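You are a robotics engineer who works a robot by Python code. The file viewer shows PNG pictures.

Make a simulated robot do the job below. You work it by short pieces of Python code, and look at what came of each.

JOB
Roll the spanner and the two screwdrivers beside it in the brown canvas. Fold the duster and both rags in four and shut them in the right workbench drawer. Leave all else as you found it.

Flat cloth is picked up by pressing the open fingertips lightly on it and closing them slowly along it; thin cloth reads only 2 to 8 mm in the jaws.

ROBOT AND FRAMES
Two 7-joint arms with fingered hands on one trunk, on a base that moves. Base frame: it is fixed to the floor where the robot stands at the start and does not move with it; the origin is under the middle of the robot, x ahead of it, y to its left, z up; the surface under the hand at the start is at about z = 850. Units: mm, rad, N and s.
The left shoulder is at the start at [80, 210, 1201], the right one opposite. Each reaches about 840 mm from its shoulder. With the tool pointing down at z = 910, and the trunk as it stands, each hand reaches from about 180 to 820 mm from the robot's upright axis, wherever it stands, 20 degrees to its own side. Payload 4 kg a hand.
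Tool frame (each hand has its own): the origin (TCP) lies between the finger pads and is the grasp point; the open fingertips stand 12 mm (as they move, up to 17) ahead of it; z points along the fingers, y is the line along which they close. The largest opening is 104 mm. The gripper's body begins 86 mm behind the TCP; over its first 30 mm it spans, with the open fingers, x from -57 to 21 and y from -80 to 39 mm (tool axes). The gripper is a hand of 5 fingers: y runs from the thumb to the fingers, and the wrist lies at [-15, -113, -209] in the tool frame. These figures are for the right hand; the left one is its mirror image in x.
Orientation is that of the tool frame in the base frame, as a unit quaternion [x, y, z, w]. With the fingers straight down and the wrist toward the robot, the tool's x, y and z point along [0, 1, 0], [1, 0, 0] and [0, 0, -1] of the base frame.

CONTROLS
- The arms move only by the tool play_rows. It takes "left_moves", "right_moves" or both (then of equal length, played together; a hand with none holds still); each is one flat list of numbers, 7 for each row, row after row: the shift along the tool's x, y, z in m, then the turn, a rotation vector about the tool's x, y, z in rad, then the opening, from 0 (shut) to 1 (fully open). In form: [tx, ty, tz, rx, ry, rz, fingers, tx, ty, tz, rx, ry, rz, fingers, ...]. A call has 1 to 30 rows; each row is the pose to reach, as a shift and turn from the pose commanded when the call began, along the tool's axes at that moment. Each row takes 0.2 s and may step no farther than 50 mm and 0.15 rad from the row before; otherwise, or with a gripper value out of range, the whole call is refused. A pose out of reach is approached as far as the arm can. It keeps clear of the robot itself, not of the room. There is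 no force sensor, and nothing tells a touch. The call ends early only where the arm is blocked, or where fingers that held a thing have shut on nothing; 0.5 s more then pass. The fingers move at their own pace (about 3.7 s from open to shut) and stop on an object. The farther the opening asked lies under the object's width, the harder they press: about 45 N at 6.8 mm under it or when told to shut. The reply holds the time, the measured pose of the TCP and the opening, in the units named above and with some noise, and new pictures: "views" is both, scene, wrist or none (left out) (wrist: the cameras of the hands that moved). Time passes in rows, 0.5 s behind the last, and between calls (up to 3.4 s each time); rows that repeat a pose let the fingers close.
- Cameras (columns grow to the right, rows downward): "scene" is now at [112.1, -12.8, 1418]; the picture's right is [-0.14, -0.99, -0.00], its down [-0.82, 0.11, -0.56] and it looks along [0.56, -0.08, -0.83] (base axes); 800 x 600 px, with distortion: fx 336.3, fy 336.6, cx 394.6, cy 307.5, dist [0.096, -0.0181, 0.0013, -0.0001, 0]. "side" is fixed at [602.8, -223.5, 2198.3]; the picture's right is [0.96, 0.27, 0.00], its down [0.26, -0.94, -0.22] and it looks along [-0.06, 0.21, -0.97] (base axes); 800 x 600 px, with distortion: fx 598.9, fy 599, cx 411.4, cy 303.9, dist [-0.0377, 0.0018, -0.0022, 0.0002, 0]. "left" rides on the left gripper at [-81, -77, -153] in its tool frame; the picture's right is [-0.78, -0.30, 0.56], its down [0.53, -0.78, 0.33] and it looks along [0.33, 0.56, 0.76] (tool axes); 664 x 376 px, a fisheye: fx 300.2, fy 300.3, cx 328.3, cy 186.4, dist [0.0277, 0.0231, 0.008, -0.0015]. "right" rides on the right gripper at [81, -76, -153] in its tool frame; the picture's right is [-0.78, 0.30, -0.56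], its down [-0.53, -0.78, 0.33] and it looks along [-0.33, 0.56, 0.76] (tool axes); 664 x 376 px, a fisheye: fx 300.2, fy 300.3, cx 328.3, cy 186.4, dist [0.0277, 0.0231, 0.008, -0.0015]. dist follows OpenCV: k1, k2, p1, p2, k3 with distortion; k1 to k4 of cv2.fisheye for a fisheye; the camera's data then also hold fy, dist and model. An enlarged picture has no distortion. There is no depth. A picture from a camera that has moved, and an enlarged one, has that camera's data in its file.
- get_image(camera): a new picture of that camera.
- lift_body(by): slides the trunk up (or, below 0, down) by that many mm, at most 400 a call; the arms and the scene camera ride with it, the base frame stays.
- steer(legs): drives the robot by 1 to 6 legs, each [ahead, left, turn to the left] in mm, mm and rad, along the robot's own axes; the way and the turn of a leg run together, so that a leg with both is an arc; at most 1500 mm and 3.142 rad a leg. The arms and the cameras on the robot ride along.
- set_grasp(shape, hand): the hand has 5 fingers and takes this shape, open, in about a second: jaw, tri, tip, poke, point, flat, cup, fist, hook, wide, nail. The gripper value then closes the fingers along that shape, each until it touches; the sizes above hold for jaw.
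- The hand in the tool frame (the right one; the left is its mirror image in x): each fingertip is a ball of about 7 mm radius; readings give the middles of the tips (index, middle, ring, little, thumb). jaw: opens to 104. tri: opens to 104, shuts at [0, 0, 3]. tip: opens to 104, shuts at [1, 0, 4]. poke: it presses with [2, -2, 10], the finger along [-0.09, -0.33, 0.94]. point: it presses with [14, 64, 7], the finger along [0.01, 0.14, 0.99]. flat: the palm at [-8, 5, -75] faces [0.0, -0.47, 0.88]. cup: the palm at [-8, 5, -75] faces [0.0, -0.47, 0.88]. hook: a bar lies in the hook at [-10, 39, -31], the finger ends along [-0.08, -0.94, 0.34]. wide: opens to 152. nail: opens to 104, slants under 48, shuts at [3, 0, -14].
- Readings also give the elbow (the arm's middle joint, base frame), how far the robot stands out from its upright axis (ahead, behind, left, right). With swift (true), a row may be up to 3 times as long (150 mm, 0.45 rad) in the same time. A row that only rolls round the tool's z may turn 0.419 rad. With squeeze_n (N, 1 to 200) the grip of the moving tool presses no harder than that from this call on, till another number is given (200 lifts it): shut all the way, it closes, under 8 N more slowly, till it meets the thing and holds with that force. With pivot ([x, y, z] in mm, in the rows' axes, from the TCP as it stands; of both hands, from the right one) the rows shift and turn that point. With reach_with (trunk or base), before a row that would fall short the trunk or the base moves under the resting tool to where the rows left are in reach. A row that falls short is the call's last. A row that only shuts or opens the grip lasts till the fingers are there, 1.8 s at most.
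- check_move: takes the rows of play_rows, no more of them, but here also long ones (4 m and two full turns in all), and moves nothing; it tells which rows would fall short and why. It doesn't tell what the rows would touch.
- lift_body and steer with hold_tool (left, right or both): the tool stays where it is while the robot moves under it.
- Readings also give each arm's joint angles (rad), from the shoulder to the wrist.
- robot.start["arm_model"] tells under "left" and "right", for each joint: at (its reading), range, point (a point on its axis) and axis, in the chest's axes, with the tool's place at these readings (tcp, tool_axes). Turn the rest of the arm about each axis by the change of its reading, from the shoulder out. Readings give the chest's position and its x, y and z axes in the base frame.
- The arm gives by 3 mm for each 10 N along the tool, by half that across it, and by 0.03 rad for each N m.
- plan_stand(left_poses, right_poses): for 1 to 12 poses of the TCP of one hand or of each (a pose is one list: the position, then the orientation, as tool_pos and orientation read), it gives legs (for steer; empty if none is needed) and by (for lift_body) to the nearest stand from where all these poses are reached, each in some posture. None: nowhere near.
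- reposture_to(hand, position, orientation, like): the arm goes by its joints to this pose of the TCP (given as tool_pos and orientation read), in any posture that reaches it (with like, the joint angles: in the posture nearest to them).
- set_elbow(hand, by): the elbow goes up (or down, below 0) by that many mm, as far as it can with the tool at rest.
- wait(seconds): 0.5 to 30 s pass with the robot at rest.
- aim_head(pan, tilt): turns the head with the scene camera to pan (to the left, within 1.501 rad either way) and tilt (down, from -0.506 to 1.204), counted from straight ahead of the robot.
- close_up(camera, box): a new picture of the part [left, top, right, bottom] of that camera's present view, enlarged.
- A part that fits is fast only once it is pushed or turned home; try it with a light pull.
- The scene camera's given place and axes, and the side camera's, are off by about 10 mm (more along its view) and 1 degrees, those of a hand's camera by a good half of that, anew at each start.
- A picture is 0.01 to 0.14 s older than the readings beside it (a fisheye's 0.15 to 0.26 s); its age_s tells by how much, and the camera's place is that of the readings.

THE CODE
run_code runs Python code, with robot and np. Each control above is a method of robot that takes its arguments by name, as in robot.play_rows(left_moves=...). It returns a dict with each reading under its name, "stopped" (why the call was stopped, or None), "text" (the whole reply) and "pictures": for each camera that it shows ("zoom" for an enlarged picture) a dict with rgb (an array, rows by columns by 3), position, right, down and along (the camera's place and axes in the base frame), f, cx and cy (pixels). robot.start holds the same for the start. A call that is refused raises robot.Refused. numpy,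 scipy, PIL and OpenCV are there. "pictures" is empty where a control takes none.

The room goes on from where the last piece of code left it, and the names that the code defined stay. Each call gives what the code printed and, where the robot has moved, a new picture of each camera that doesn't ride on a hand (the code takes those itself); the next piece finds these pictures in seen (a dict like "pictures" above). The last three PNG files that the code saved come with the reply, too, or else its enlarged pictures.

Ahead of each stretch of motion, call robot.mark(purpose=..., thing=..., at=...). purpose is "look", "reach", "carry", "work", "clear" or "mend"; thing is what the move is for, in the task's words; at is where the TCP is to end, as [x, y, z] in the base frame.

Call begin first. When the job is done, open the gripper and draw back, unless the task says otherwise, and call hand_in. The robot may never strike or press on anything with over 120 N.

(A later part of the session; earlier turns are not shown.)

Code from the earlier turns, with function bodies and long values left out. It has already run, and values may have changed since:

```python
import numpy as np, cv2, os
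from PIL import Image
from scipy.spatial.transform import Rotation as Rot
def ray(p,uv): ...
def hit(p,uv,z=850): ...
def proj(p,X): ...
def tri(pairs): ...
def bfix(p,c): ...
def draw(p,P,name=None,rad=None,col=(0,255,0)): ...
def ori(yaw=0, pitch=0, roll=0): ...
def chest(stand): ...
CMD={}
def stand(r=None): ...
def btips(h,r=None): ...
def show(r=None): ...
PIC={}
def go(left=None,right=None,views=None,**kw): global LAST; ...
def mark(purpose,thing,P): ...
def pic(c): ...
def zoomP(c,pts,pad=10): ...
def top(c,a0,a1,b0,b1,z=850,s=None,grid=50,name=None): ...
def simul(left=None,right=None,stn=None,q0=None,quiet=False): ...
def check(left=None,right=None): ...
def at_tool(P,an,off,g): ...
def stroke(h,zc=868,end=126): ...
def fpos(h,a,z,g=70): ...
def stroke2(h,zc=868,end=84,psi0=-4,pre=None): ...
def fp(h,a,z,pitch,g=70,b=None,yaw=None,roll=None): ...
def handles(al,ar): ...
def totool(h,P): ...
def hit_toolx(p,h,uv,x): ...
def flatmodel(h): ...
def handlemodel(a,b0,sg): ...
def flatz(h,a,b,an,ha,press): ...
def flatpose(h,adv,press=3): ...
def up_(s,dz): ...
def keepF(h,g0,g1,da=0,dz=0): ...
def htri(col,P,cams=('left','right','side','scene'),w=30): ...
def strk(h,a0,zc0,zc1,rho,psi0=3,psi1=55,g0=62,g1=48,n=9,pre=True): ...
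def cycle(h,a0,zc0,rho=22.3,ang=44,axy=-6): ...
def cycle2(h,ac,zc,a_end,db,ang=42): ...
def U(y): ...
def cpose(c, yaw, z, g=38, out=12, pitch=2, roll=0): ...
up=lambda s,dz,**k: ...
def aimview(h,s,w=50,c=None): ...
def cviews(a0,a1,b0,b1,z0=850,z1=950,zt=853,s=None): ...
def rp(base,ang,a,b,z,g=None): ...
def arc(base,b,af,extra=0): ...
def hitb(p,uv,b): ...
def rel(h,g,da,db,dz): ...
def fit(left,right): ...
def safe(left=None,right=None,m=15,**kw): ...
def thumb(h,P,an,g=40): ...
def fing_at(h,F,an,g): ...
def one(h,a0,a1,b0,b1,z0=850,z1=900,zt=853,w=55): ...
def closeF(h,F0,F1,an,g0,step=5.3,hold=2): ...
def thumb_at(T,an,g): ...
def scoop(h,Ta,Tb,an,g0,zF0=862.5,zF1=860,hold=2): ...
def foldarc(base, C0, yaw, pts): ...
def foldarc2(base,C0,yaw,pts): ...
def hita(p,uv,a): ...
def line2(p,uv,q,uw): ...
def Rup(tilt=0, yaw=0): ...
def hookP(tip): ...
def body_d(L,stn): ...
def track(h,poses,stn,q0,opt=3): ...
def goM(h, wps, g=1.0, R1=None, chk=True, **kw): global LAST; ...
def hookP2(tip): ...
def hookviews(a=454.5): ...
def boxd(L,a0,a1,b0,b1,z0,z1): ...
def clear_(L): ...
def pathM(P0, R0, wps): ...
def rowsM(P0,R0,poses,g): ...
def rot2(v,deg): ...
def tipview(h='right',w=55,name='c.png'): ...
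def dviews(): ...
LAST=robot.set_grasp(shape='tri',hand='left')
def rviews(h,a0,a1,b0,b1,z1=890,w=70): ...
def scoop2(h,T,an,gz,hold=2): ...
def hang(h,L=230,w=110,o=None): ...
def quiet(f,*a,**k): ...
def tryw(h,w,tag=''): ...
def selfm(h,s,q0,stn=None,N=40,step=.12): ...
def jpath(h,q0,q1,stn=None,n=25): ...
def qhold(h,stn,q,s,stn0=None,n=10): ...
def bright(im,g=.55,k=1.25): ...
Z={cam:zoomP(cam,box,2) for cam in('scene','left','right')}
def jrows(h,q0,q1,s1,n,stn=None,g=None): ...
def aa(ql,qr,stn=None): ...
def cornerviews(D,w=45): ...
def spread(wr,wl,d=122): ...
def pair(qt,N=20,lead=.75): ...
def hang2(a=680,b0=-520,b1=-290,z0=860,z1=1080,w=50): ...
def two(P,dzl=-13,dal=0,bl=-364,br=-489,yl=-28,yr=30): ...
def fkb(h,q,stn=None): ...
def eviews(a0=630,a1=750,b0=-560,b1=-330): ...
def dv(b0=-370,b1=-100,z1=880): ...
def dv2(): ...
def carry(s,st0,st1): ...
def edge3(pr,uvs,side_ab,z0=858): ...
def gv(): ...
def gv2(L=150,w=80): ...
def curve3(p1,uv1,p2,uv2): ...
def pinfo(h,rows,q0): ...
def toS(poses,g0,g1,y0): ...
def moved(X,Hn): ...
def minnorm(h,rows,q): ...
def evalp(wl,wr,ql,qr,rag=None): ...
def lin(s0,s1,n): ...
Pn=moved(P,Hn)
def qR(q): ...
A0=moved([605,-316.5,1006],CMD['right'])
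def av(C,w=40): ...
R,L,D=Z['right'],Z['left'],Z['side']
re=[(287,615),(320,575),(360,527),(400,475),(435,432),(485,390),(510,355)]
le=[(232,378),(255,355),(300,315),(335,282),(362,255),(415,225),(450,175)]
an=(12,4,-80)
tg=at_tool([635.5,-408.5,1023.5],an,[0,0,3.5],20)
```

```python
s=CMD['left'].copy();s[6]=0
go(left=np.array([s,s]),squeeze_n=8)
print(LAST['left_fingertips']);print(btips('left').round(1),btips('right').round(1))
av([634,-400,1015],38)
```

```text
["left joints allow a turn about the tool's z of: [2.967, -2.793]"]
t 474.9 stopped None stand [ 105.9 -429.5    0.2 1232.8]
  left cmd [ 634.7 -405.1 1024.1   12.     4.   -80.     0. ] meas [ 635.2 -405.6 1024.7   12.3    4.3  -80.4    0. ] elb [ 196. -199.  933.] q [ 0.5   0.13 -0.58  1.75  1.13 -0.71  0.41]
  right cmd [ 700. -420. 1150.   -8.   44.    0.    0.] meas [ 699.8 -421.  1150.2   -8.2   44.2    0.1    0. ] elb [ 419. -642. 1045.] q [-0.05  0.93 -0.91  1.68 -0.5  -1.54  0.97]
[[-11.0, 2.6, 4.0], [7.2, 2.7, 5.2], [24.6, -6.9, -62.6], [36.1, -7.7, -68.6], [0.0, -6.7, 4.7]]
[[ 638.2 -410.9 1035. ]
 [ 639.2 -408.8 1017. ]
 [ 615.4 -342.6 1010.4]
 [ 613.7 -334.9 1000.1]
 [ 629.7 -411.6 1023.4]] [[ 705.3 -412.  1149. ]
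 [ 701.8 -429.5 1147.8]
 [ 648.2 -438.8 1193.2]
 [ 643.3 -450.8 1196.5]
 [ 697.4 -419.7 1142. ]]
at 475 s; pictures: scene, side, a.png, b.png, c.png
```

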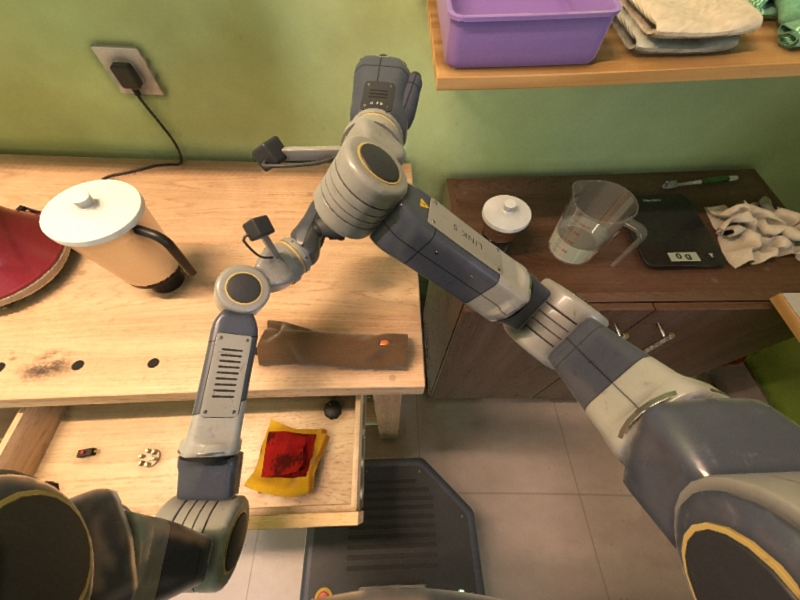

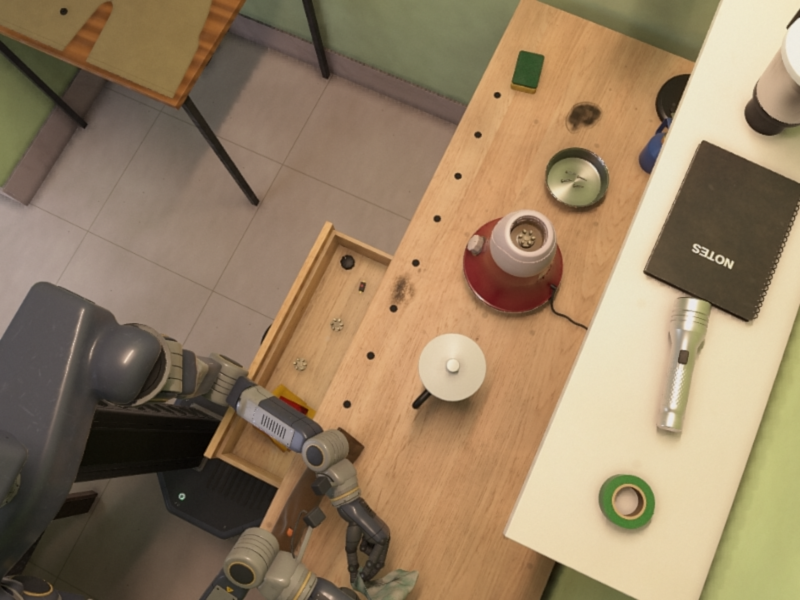

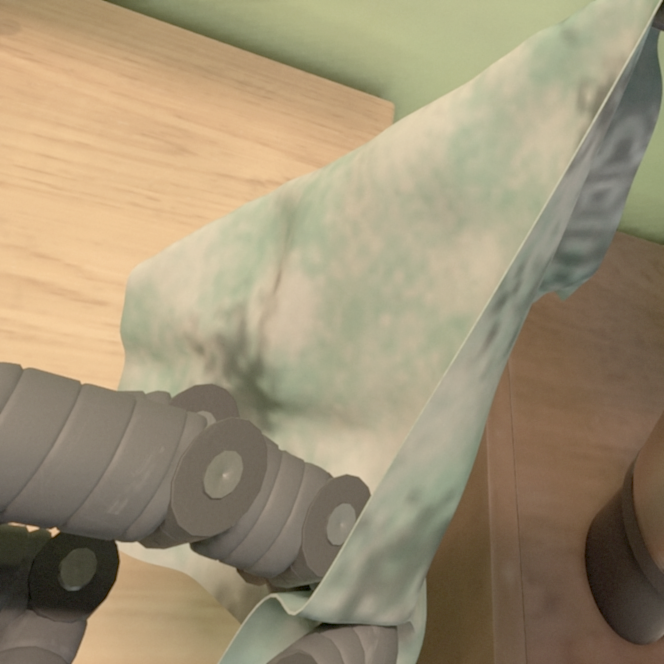

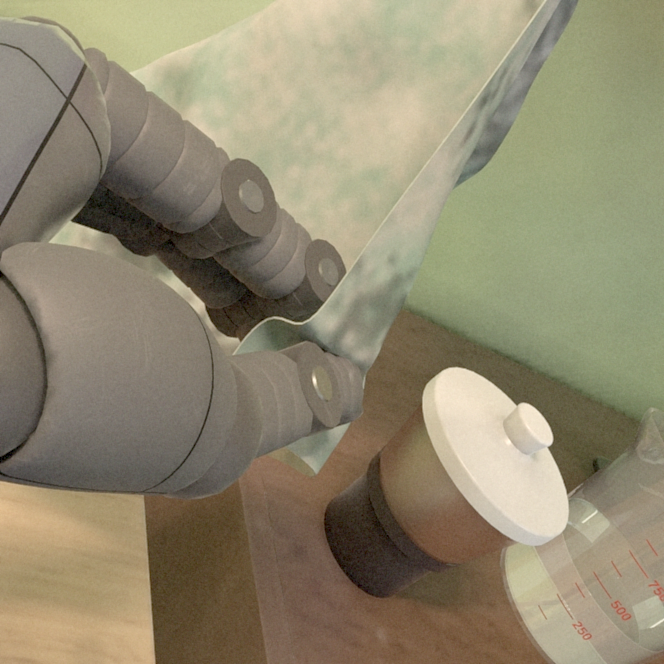

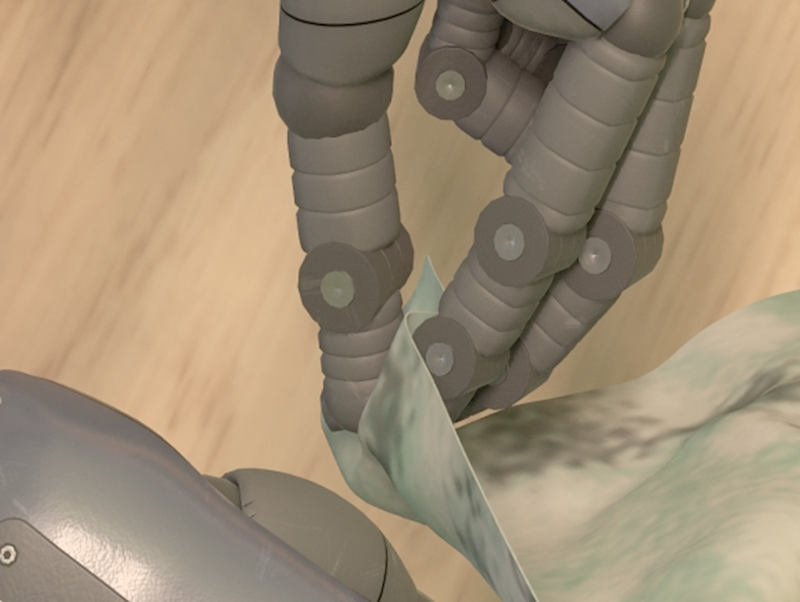

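```python
st=stand();c,Rc=chest(st)
ER=np.array([640,-489,1050,30,42,0,0.]);EL=np.array([640,-353,1050,-28,42,0,0.]);N=18
wr=lin(CMD['right'],ER,N);wl=lin(CMD['left'],EL,N)
off=np.array([0,0,4.])
pin=lambda s:s[:3]+ori(*s[3:6])@off
v0=pin(CMD['left'])-pin(CMD['right']);v1=pin(EL)-pin(ER);print(np.linalg.norm(v0),np.linalg.norm(v1))
ax=np.cross(v0,v1);ang=np.arctan2(np.linalg.norm(ax),v0@v1);ax/=np.linalg.norm(ax)
for i in range(N):
    t=(i+1)/N;u=.4*(3*t*t-2*t**3)+.6*t
    d=np.interp(t,[0,.15,.85,1],[np.linalg.norm(v0),132,131,np.linalg.norm(v1)])
    v=Rot.from_rotvec(ax*ang*u).apply(v0/np.linalg.norm(v0))*d
    wl[i,:3]=pin(wr[i])+v-ori(*wl[i,3:6])@off
print(wl[::3].round(),evalp(wl,wr,LAST['left_joint angles'],LAST['right_joint angles']))
simul(wl,wr);check(wl,wr)
```

```text
141.21722708811922 133.40519531006777
[[ 635. -400. 1024.   12.    6.  -78.    0.]
 [ 632. -383. 1021.   10.   14.  -69.    0.]
 [ 629. -364. 1019.    6.   23.  -57.    0.]
 [ 629. -351. 1023.   -1.   32.  -42.    0.]
 [ 633. -347. 1033.  -11.   38.  -25.    0.]
 [ 638. -350. 1044.  -22.   41.   -9.    0.]] {'aa': 36, 'body': 118, 'cl': 73, 'ml': 0.55, 'mr': 0.5, 'dq': 0.06, 'ql': array([ 0.52,  0.23, -0.66,  2.02,  0.52, -0.86, -0.28]), 'qr': array([ 1.  ,  0.57, -1.36,  2.  ,  0.43, -0.68,  0.18])}
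left err 0.0 margin 0.55 {'bench': 101, 'roll': 73, 'dfront': 86} q [ 0.52  0.23 -0.66  2.02  0.52 -0.86 -0.28] elb [ 224. -180.  937.]
right err 0.0 margin 0.5 {} q [ 1.    0.57 -1.36  2.    0.43 -0.68  0.18] elb [ 254. -781.  979.]
arm-arm 36
18 rows in reach
at 475 s; pictures: scene, side
```

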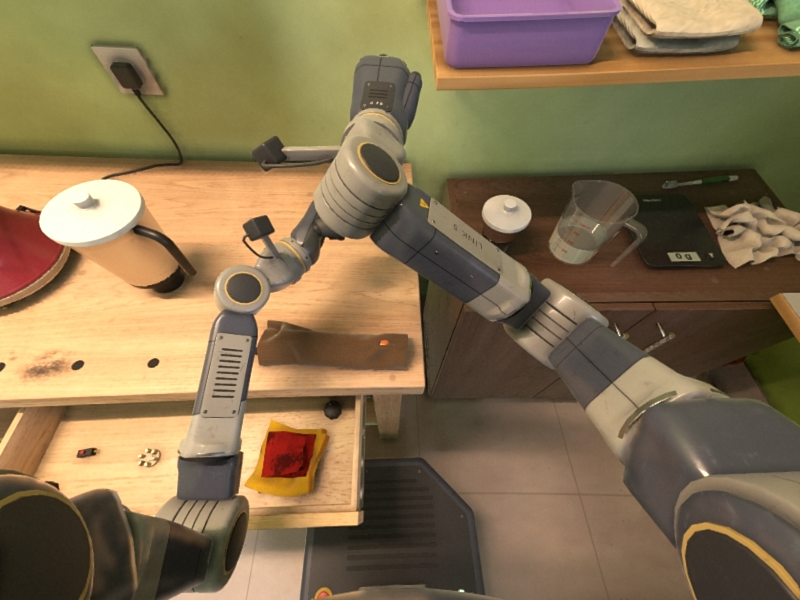

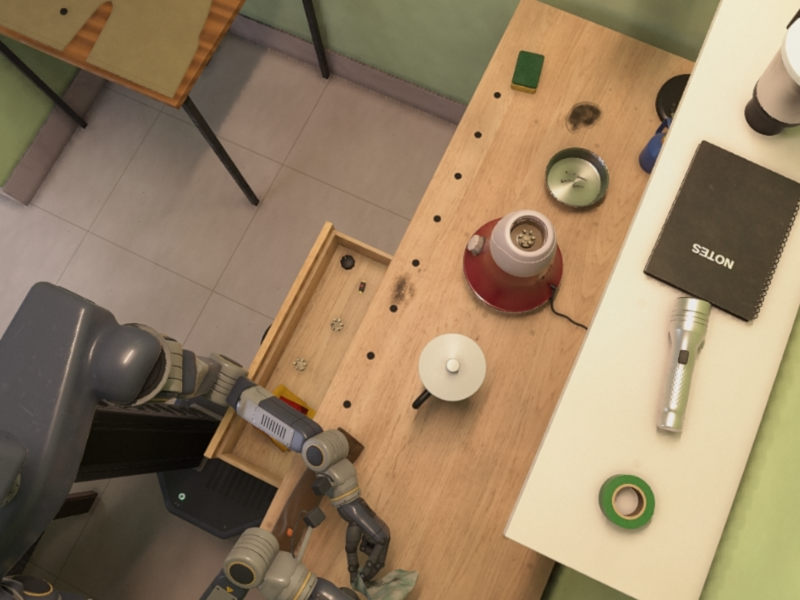

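```python
wl[-3:,1]+=np.array([1.5,3,4.5])
mark('work','green rag',wl[-1])
safe(left=wl,right=wr,m=15)
hang2(a=650,b0=-540,b1=-300,z0=870,z1=1080,w=50)
```

```text
left err 0.0 margin 0.55 {'bench': 101, 'roll': 73, 'dfront': 86} q [ 0.54  0.23 -0.65  2.02  0.54 -0.86 -0.3 ] elb [ 223. -180.  937.]
right err 0.0 margin 0.5 {} q [ 1.    0.57 -1.36  2.    0.43 -0.68  0.18] elb [ 254. -781.  979.]
arm-arm 36
18 rows in reach
["left joints allow a turn about the tool's z of: [4.189, -4.363]", "right joints allow a turn about the tool's z of: [1.92, -0.524]"]
t 479.9 stopped None stand [ 105.4 -430.3    0.2 1232.5]
  left cmd [ 640.  -348.5 1050.   -28.    42.     0.     0. ] meas [ 640.3 -349.3 1050.2  -27.7   42.    -0.3    0. ] elb [ 222. -177.  938.] q [ 0.58  0.24 -0.7   2.02  0.55 -0.86 -0.28]
  right cmd [ 640. -489. 1050.   30.   42.    0.    0.] meas [ 640.3 -489.9 1049.9   29.8   42.1    0.1    0. ] elb [ 256. -788.  981.] q [ 1.01  0.59 -1.39  2.01  0.41 -0.67  0.23]
at 480 s; pictures: scene, side, a.png, b.png, c.png
```

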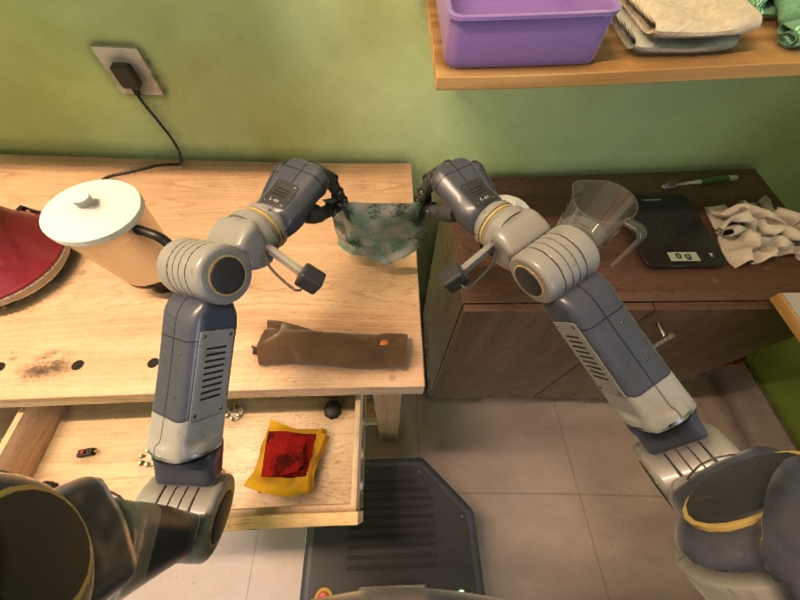

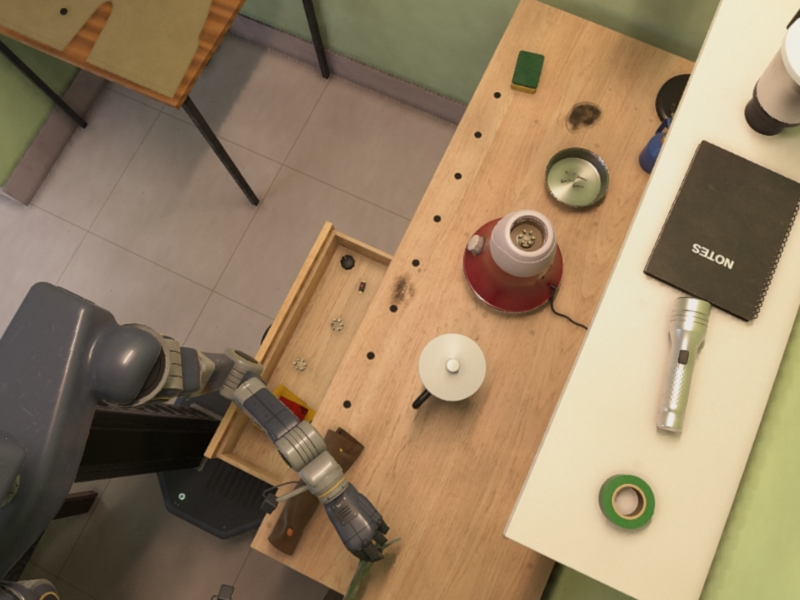

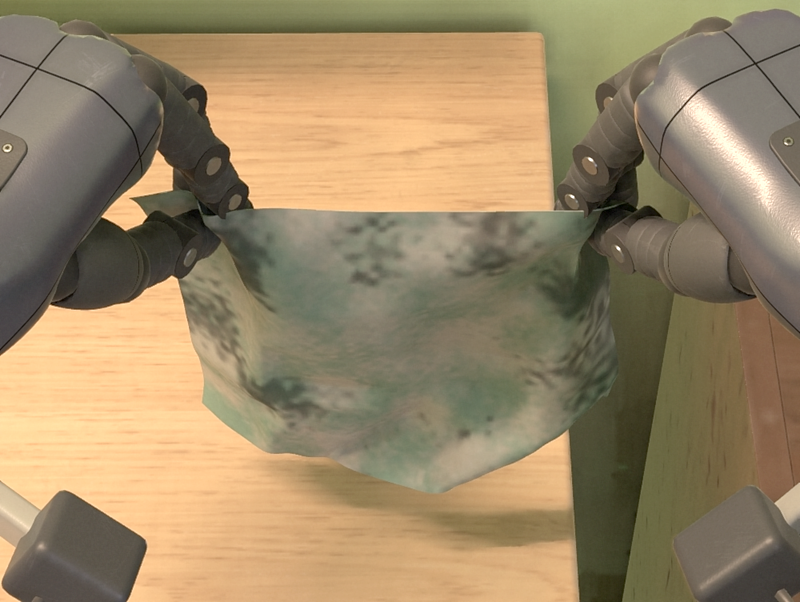

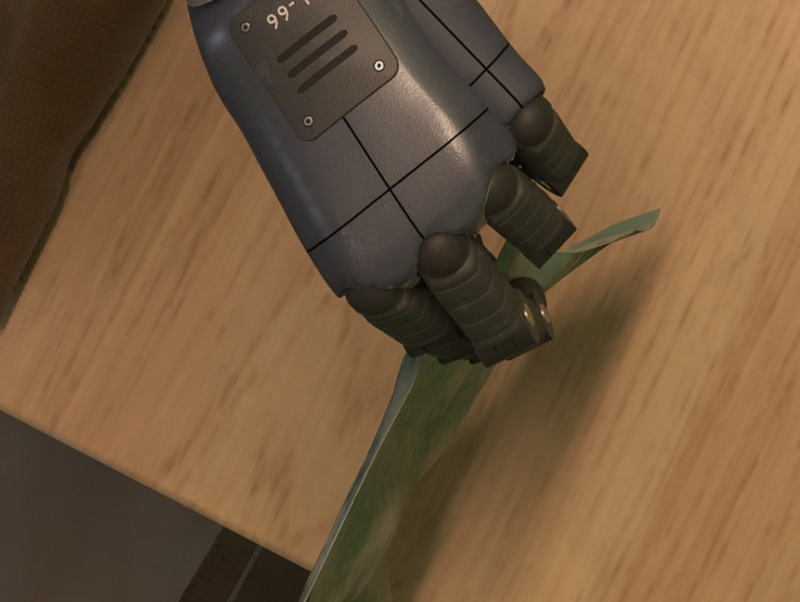

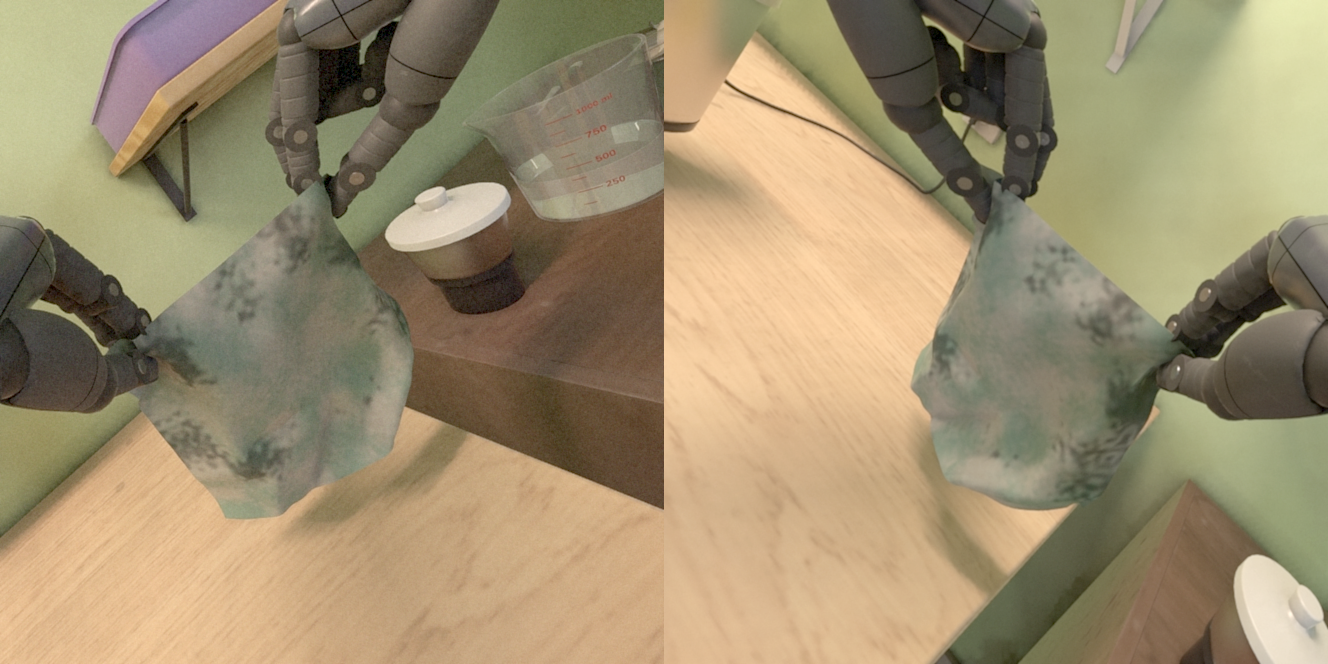

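```python
S,D,R,L=Z['scene'],Z['side'],Z['right'],Z['left']
print('B',tri([(S,(203,402)),(L,(225,518)),(D,(660,210))]),tri([(R,(912-664,387)),(D,(660,210))]))
print('low',tri([(S,(440,492)),(L,(393,450)),(R,(1092-664,500))]))
for u in [(272,452),(330,460),(380,478),(440,492),(500,466),(560,432),(610,390),(619,350),(610,290)]:
    print(u,hita(S,[u],645),hita(S,[u],670))
box=[[a,b,k] for a in(620,720) for b in(-530,-380) for k in(880,1020)]
for cam,n in zip(('left','right','side'),'abc'):
    z=zoomP(cam,box,2);Z[cam+'2']=z;Image.fromarray(bright(z['rgb'],.6,1.15)).save(n+'.png')
```

```text
B (array([ 680.3, -326.4,  901.8]), [0.9, 1.1, 0.2]) (array([ 682.9, -333. ,  867.7]), [1.7, 1.7])
low (array([ 648.8, -456. ,  902.9]), [30.1, 26.3, 55.9])
(272, 452) [ 645.  -359.7  909.8] [ 670.  -355.5  878.5]
(330, 460) [ 645.  -383.9  903.9] [ 670.  -381.2  872.3]
(380, 478) [ 645.  -404.7  891. ] [ 670.  -403.3  858.6]
(440, 492) [ 645.  -430.8  880.5] [ 670.  -430.9  847.5]
(500, 466) [ 645.  -456.8  898.4] [ 670.  -458.4  866.5]
(560, 432) [ 645.  -481.5  920.9] [ 670.  -484.5  890.2]
(610, 390) [ 645.  -500.2  947.1] [ 670.  -504.4  918. ]
(619, 350) [ 645.  -501.7  970.6] [ 670. -506.  943.]
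(610, 290) [ 645.  -495.3 1003.4] [ 670.  -499.2  977.7]
at 480 s; pictures: a.png, b.png, c.png
```

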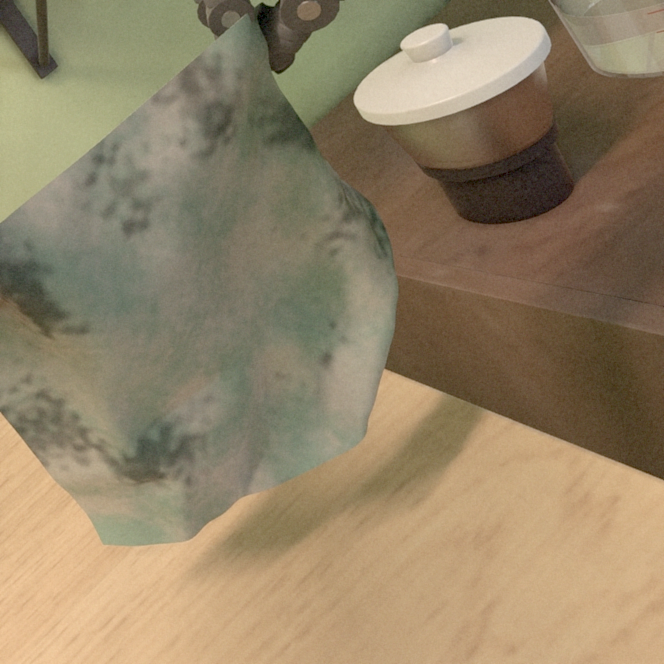

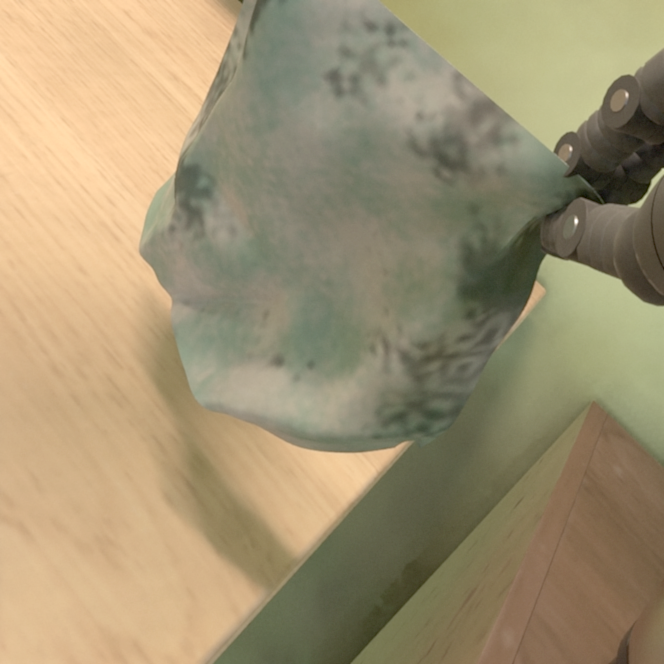

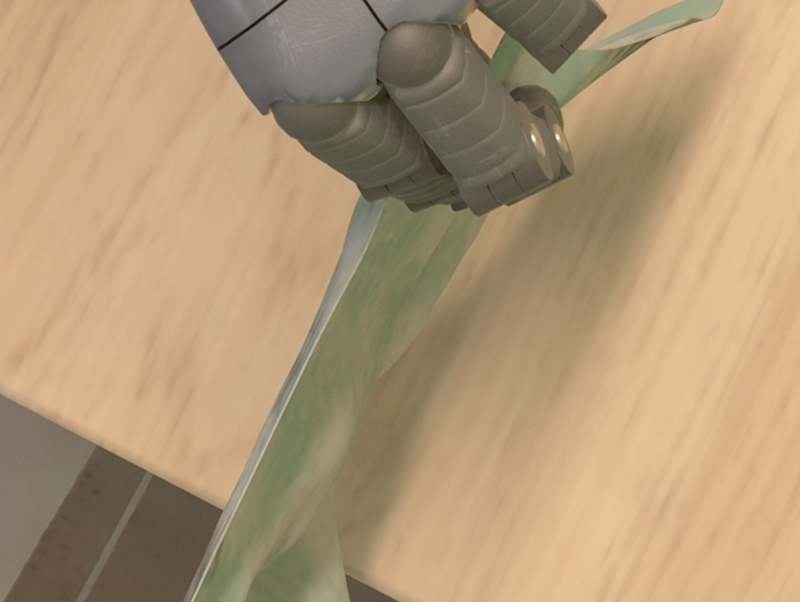

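```python
p=pic('side')
for X in [(700,-478,908),(640,-478,870),(620,-478,870),(640,-450,870),(620,-450,900),(590,-505,900)]: print(X,proj(p,[X]).round())
D2=Z['side2']
for u in [(380,375),(330,495),(347,600),(255,590),(290,550),(335,490)]:
    print(u,[hit(D2,[u],z)[0].round().tolist() for z in(890,910,930,950,980)])
z=bfix(robot.close_up(camera='side',box=[320,540,410,600])['pictures']['zoom'],'side');Image.fromarray(bright(z['rgb'],.55,1.2)).save('a.png');Z['side3']=z
z=zoomP('scene',[[a,b,850] for a in(560,700) for b in(-500,-330)],2);Image.fromarray(bright(z['rgb'],1.3,1.1)).save('b.png')
```

```text
(700, -478, 908) [[378. 614.]]
(640, -478, 870) [[353. 596.]]
(620, -478, 870) [[344. 591.]]
(640, -450, 870) [[359. 583.]]
(620, -450, 900) [[349. 582.]]
(590, -505, 900) [[323. 601.]]
(380, 375) [[644.0, -439.0, 890.0], [644.0, -434.0, 910.0], [643.0, -429.0, 930.0], [643.0, -425.0, 950.0], [643.0, -418.0, 980.0]]
(330, 495) [[645.0, -467.0, 890.0], [644.0, -462.0, 910.0], [644.0, -456.0, 930.0], [644.0, -451.0, 950.0], [644.0, -444.0, 980.0]]
(347, 600) [[658.0, -485.0, 890.0], [658.0, -480.0, 910.0], [657.0, -474.0, 930.0], [657.0, -469.0, 950.0], [656.0, -461.0, 980.0]]
(255, 590) [[638.0, -492.0, 890.0], [638.0, -487.0, 910.0], [638.0, -481.0, 930.0], [637.0, -476.0, 950.0], [637.0, -467.0, 980.0]]
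(290, 550) [[641.0, -481.0, 890.0], [641.0, -476.0, 910.0], [641.0, -470.0, 930.0], [641.0, -465.0, 950.0], [640.0, -457.0, 980.0]]
(335, 490) [[645.0, -465.0, 890.0], [645.0, -460.0, 910.0], [645.0, -455.0, 930.0], [644.0, -450.0, 950.0], [644.0, -442.0, 980.0]]
at 480 s; pictures: a.png, b.png
```

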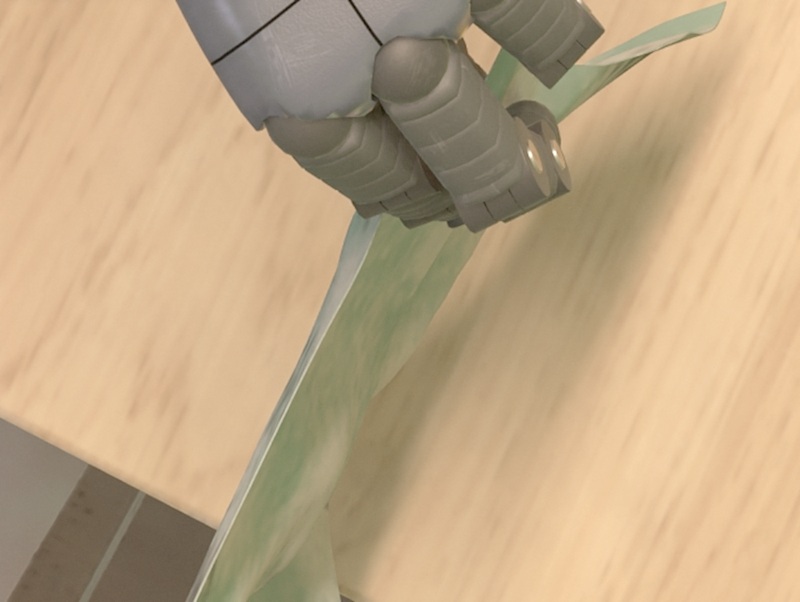

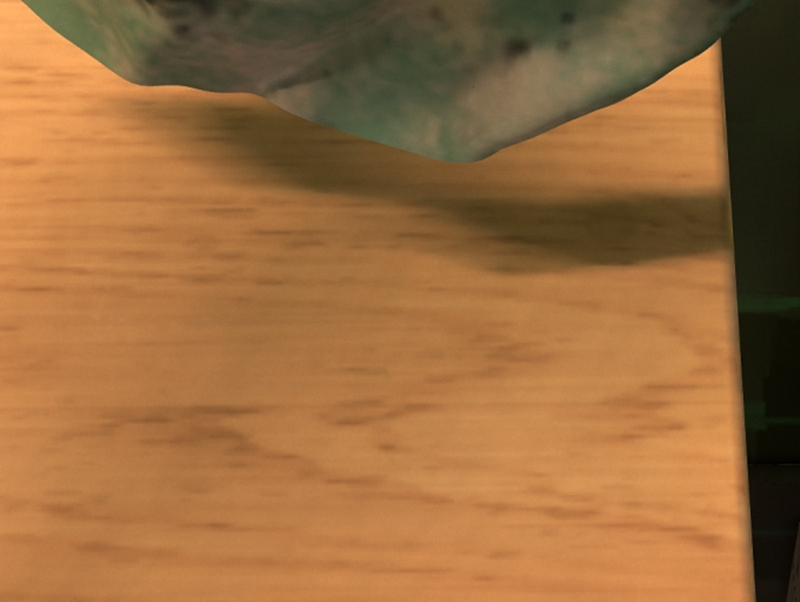

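```python
def curve3(p1,uv1,p2,uv2,lim=((560,780),(-560,-280),(850,1200))):
    U=np.array(uv2,float);U=np.vstack([np.linspace(U[i],U[i+1],30) for i in range(len(U)-1)]);out=[]
    for u in uv1:
        d=ray(p1,[u])[0];o=np.array(p1['position']);T=np.arange(60,1500,.5);X=o+T[:,None]*d
        ok=np.all([(X[:,i]>lim[i][0])&(X[:,i]<lim[i][1]) for i in range(3)],0);X=X[ok]
        e=np.linalg.norm(proj(p2,X)[:,None]-U[None],axis=2).min(1);k=e.argmin();out.append(X[k]);print(u,X[k].round(),round(e[k],1))
    return np.array(out)
L2,R2=Z['left2'],Z['right2']
le=[(103,545),(185,542),(243,497),(300,472),(362,440),(378,385),(395,330),(398,280),(385,225),(340,178),(280,90)]
su=[(203,402),(272,452),(330,460),(380,478),(440,492),(500,466),(560,432),(610,390),(619,350),(610,290)]
E=curve3(S,su,L2,le)
print(np.linalg.norm(np.diff(E,axis=0),axis=1).cumsum().round())
re=[(140,252),(172,305),(178,350),(200,405),(260,428),(310,448),(360,452),(415,441),(445,432),(480,380),(535,275)]
E2=curve3(S,su[1:],R2,re)
z=dict(R2);z['rgb']=bright(z['rgb'],.6,1.15);draw(z,E,'a.png');z=dict(Z['side3']);z['rgb']=bright(z['rgb'],.6,1.15);draw(z,E,'b.png')
```

```text
(203, 402) [ 682. -327.  899.] 0.9
(272, 452) [ 650. -359.  904.] 0.2
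(330, 460) [ 644. -384.  905.] 0.4
(380, 478) [ 631. -406.  909.] 0.6
(440, 492) [ 633. -431.  896.] 2.1
(500, 466) [ 638. -456.  907.] 0.2
(560, 432) [ 636. -480.  932.] 0.3
(610, 390) [ 651. -501.  940.] 0.4
(619, 350) [ 657. -504.  957.] 0.2
(610, 290) [ 652. -496.  996.] 1.3
[ 46.  72.  97. 125. 154. 188. 215. 233. 273.]
(272, 452) [ 651. -359.  902.] 2.0
(330, 460) [ 658. -382.  888.] 0.3
(380, 478) [ 639. -405.  899.] 0.2
(440, 492) [ 627. -431.  904.] 0.5
(500, 466) [ 637. -456.  909.] 0.3
(560, 432) [ 648. -482.  918.] 0.1
(610, 390) [ 641. -500.  952.] 0.0
(619, 350) [ 638. -501.  979.] 0.2
(610, 290) [ 639. -494. 1009.] 0.2
at 480 s; pictures: a.png, b.png
```

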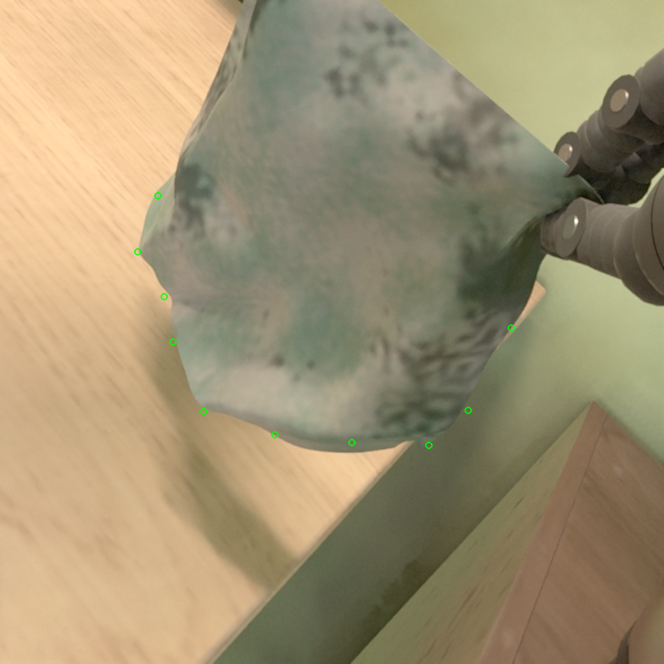

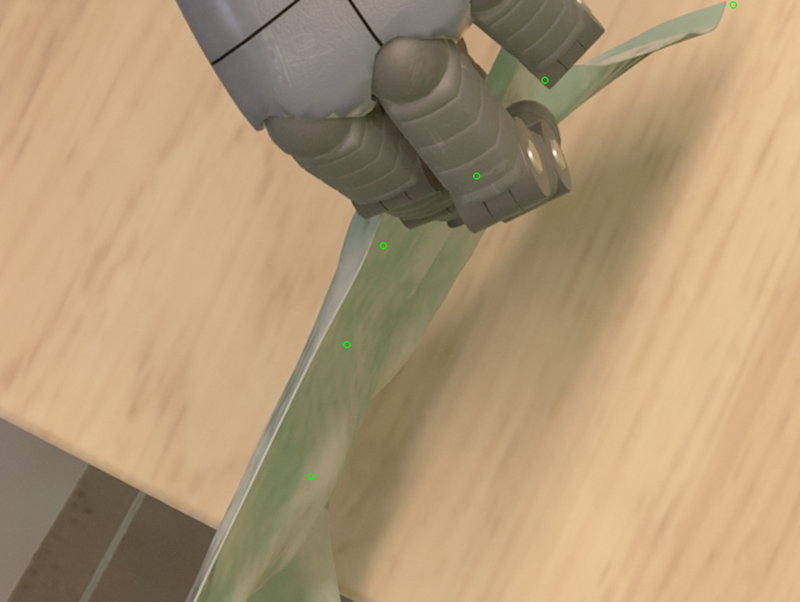

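```python
def two2(Pl,bl=-348.5,br=-488.5,dzl=0,dal=0): return two(Pl,dzl=dzl,dal=dal,bl=bl,br=br)
wl,wr=two2([(4,585,1012,42),(2,598,1001,42),(5,660,991,42)])
mark('work','green rag',wr[-1][1])
safe(wl,wr,m=15)
def h3(a0=560,a1=740,z1=1000):
    box=[[a,b,k] for a in(a0,a1) for b in(-520,-315) for k in(850,z1)]
    for cam in('scene','left','right'): Z[cam]=zoomP(cam,box,2)
    Image.fromarray(bright(Z['scene']['rgb'],.8,1.05)).save('a.png')
    PIC['sidez']=top('side',a0,a1,-500,-300,z=852,grid=20,name='b.png')
    Image.fromarray(bright(np.hstack([Z['left']['rgb'],Z['right']['rgb']]),.7,1.1)).save('c.png')
h3(570,700)
```

```text
left err 0.0 margin 0.43 {'bench': 115, 'roll': 90, 'dfront': 85} q [ 0.62  0.17 -0.74  1.85  0.66 -0.68 -0.5 ] elb [ 205. -187.  934.]
right err 0.0 margin 0.38 {} q [ 1.05  0.51 -1.47  1.84  0.44 -0.47  0.09] elb [ 240. -775.  971.]
arm-arm 94
11 rows in reach
["left joints allow a turn about the tool's z of: [5.061, -4.712]", "right joints allow a turn about the tool's z of: [4.712, -1.047]"]
t 483.2 stopped None stand [ 105.4 -430.2    0.2 1232.5]
  left cmd [ 660.  -348.5  991.   -28.    42.     0.     0. ] meas [ 660.5 -348.3  991.   -28.    41.9    0.2    0. ] elb [ 203. -189.  934.] q [ 0.59  0.17 -0.7   1.86  0.66 -0.69 -0.51]
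  right cmd [ 660.  -488.5  991.    30.    42.     0.     0. ] meas [ 660.4 -489.7  990.8   29.7   42.1    0.3    0. ] elb [ 239. -777.  971.] q [ 1.06  0.52 -1.48  1.84  0.42 -0.47  0.12]
at 483 s; pictures: scene, side, a.png, b.png, c.png
```

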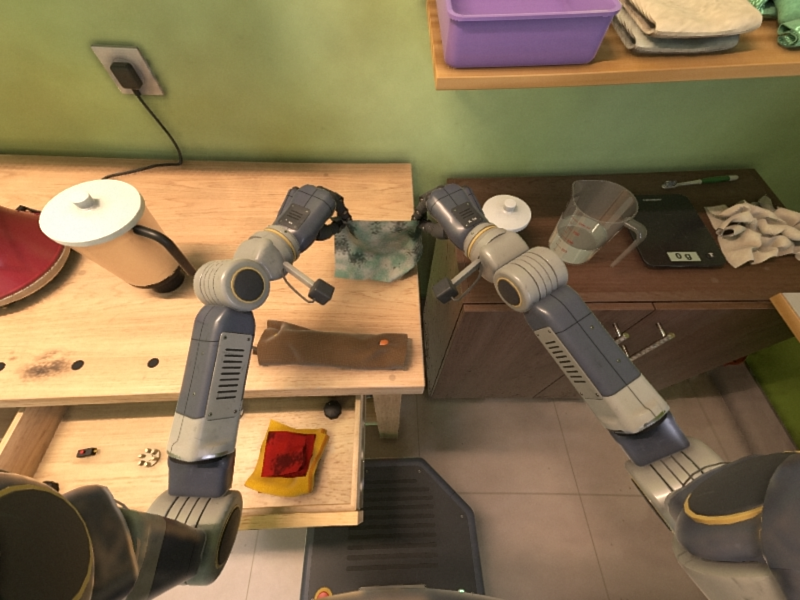

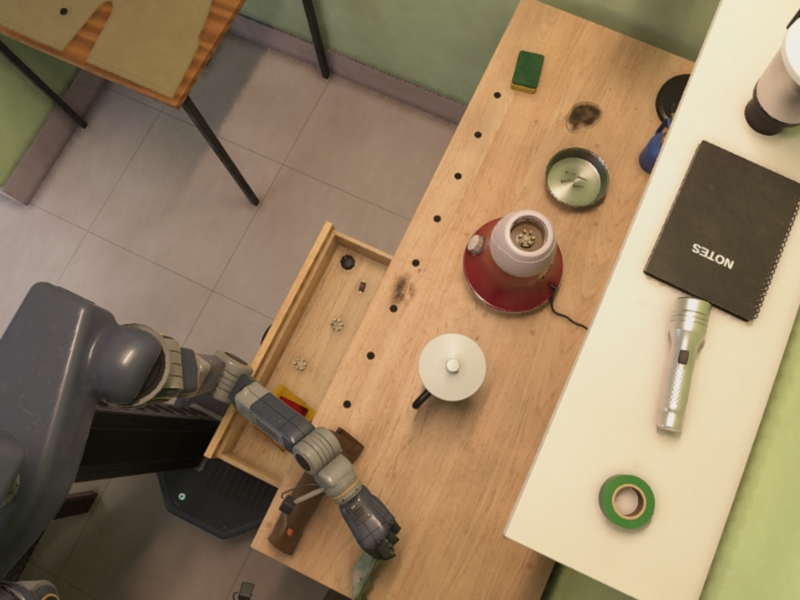

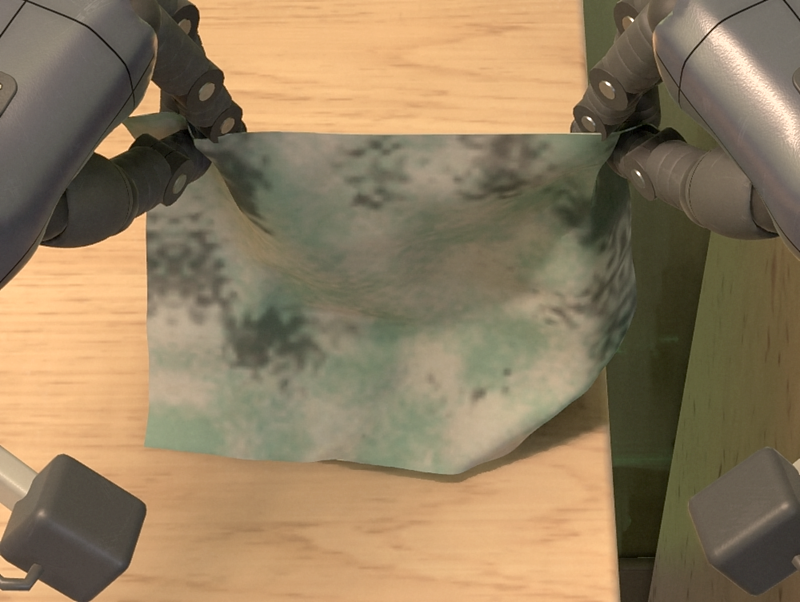

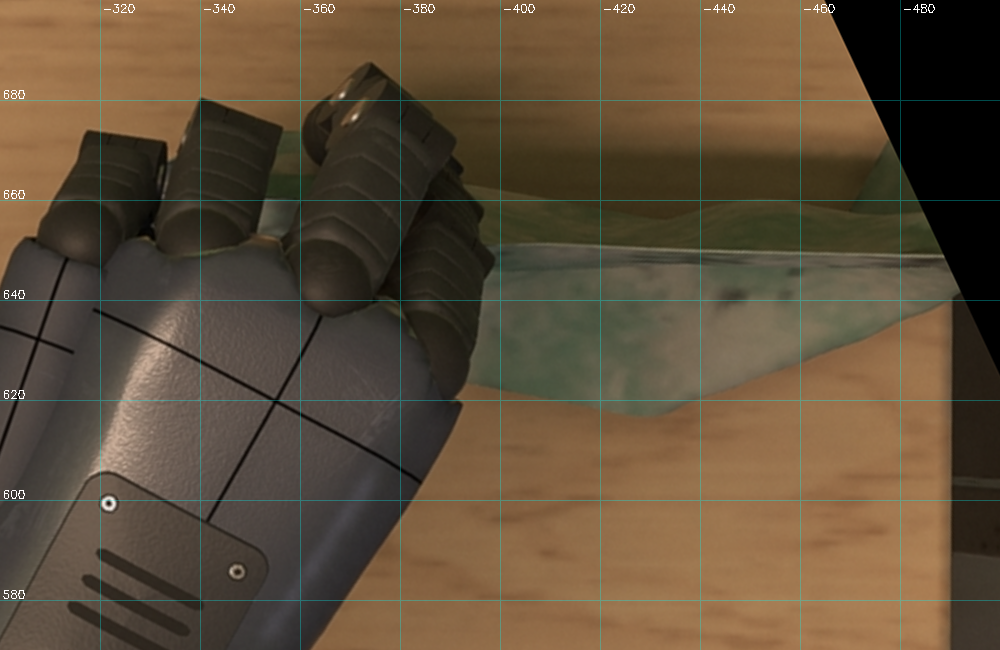

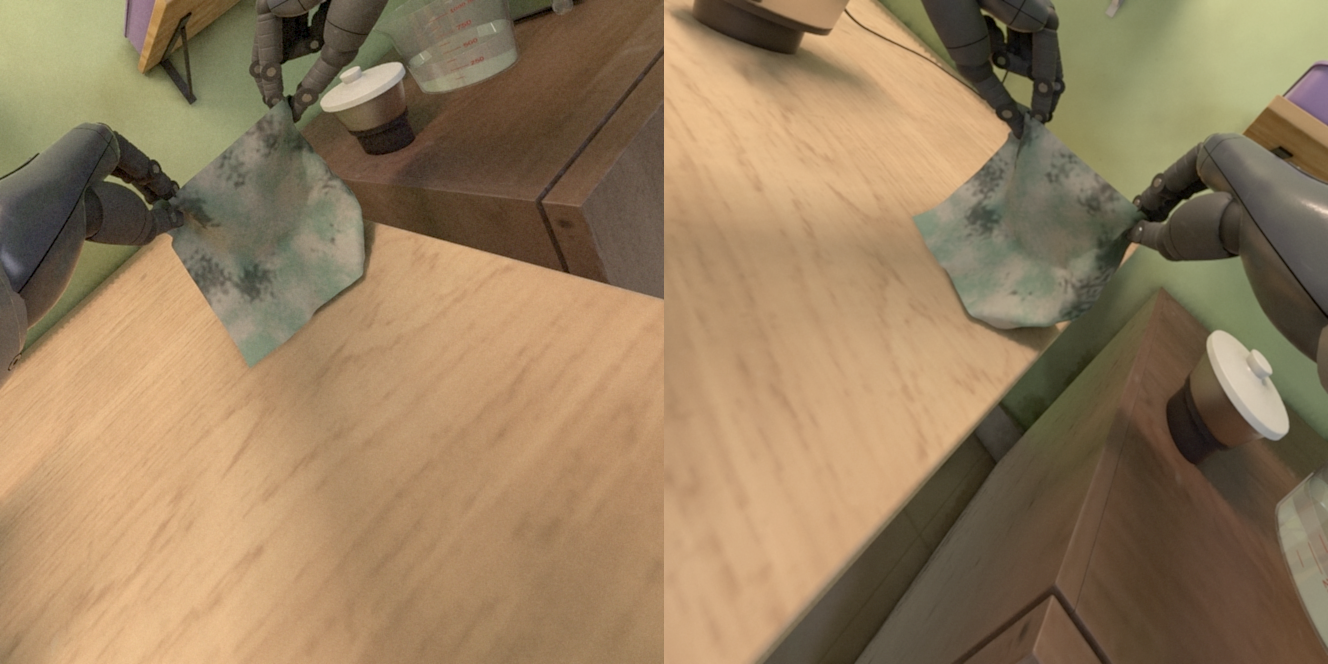

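```python
wl,wr=two2([(6,668,987,42)],bl=-348.5-55,br=-488.5-55)
mark('work','green rag',wr[-1][1])
safe(wl,wr,m=15)
def h3(a0=560,a1=740,z1=1000,b0=-520,b1=-315):
    box=[[a,b,k] for a in(a0,a1) for b in(b0,b1) for k in(840,z1)]
    for cam in('scene','left','right'): Z[cam]=zoomP(cam,box,2)
    Image.fromarray(bright(Z['scene']['rgb'],.8,1.05)).save('a.png')
    PIC['sidez']=top('side',a0,a1,-500,-300,z=852,grid=20,name='b.png')
    Image.fromarray(bright(np.hstack([Z['left']['rgb'],Z['right']['rgb']]),.7,1.1)).save('c.png')
h3(580,700,b0=-570,b1=-360)
```

```text
left err 0.0 margin 0.72 {'bench': 107, 'roll': 83, 'dfront': 87} q [ 0.41  0.22 -0.72  1.79  0.38 -0.59 -0.21] elb [ 225. -186.  936.]
right err 0.0 margin 0.65 {} q [ 1.21  0.73 -1.62  1.8   0.67 -0.33  0.06] elb [ 236. -833. 1010.]
arm-arm 94
6 rows in reach
["left joints allow a turn about the tool's z of: [5.061, -4.363]", "right joints allow a turn about the tool's z of: [2.443, -0.873]"]
t 485.5 stopped None stand [ 105.5 -430.6    0.2 1232.5]
  left cmd [ 668.  -403.5  987.   -28.    42.     0.     0. ] meas [ 668.  -403.7  986.8  -28.    41.8    0.2    0. ] elb [ 223. -188.  936.] q [ 0.4   0.22 -0.72  1.8   0.38 -0.59 -0.22]
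  right cmd [ 668.  -543.5  987.    30.    42.     0.     0. ] meas [ 667.9 -544.3  986.7   29.8   42.1    0.1    0. ] elb [ 233. -832. 1007.] q [ 1.23  0.72 -1.61  1.81  0.67 -0.34  0.06]
at 485 s; pictures: scene, side, a.png, b.png, c.png
```

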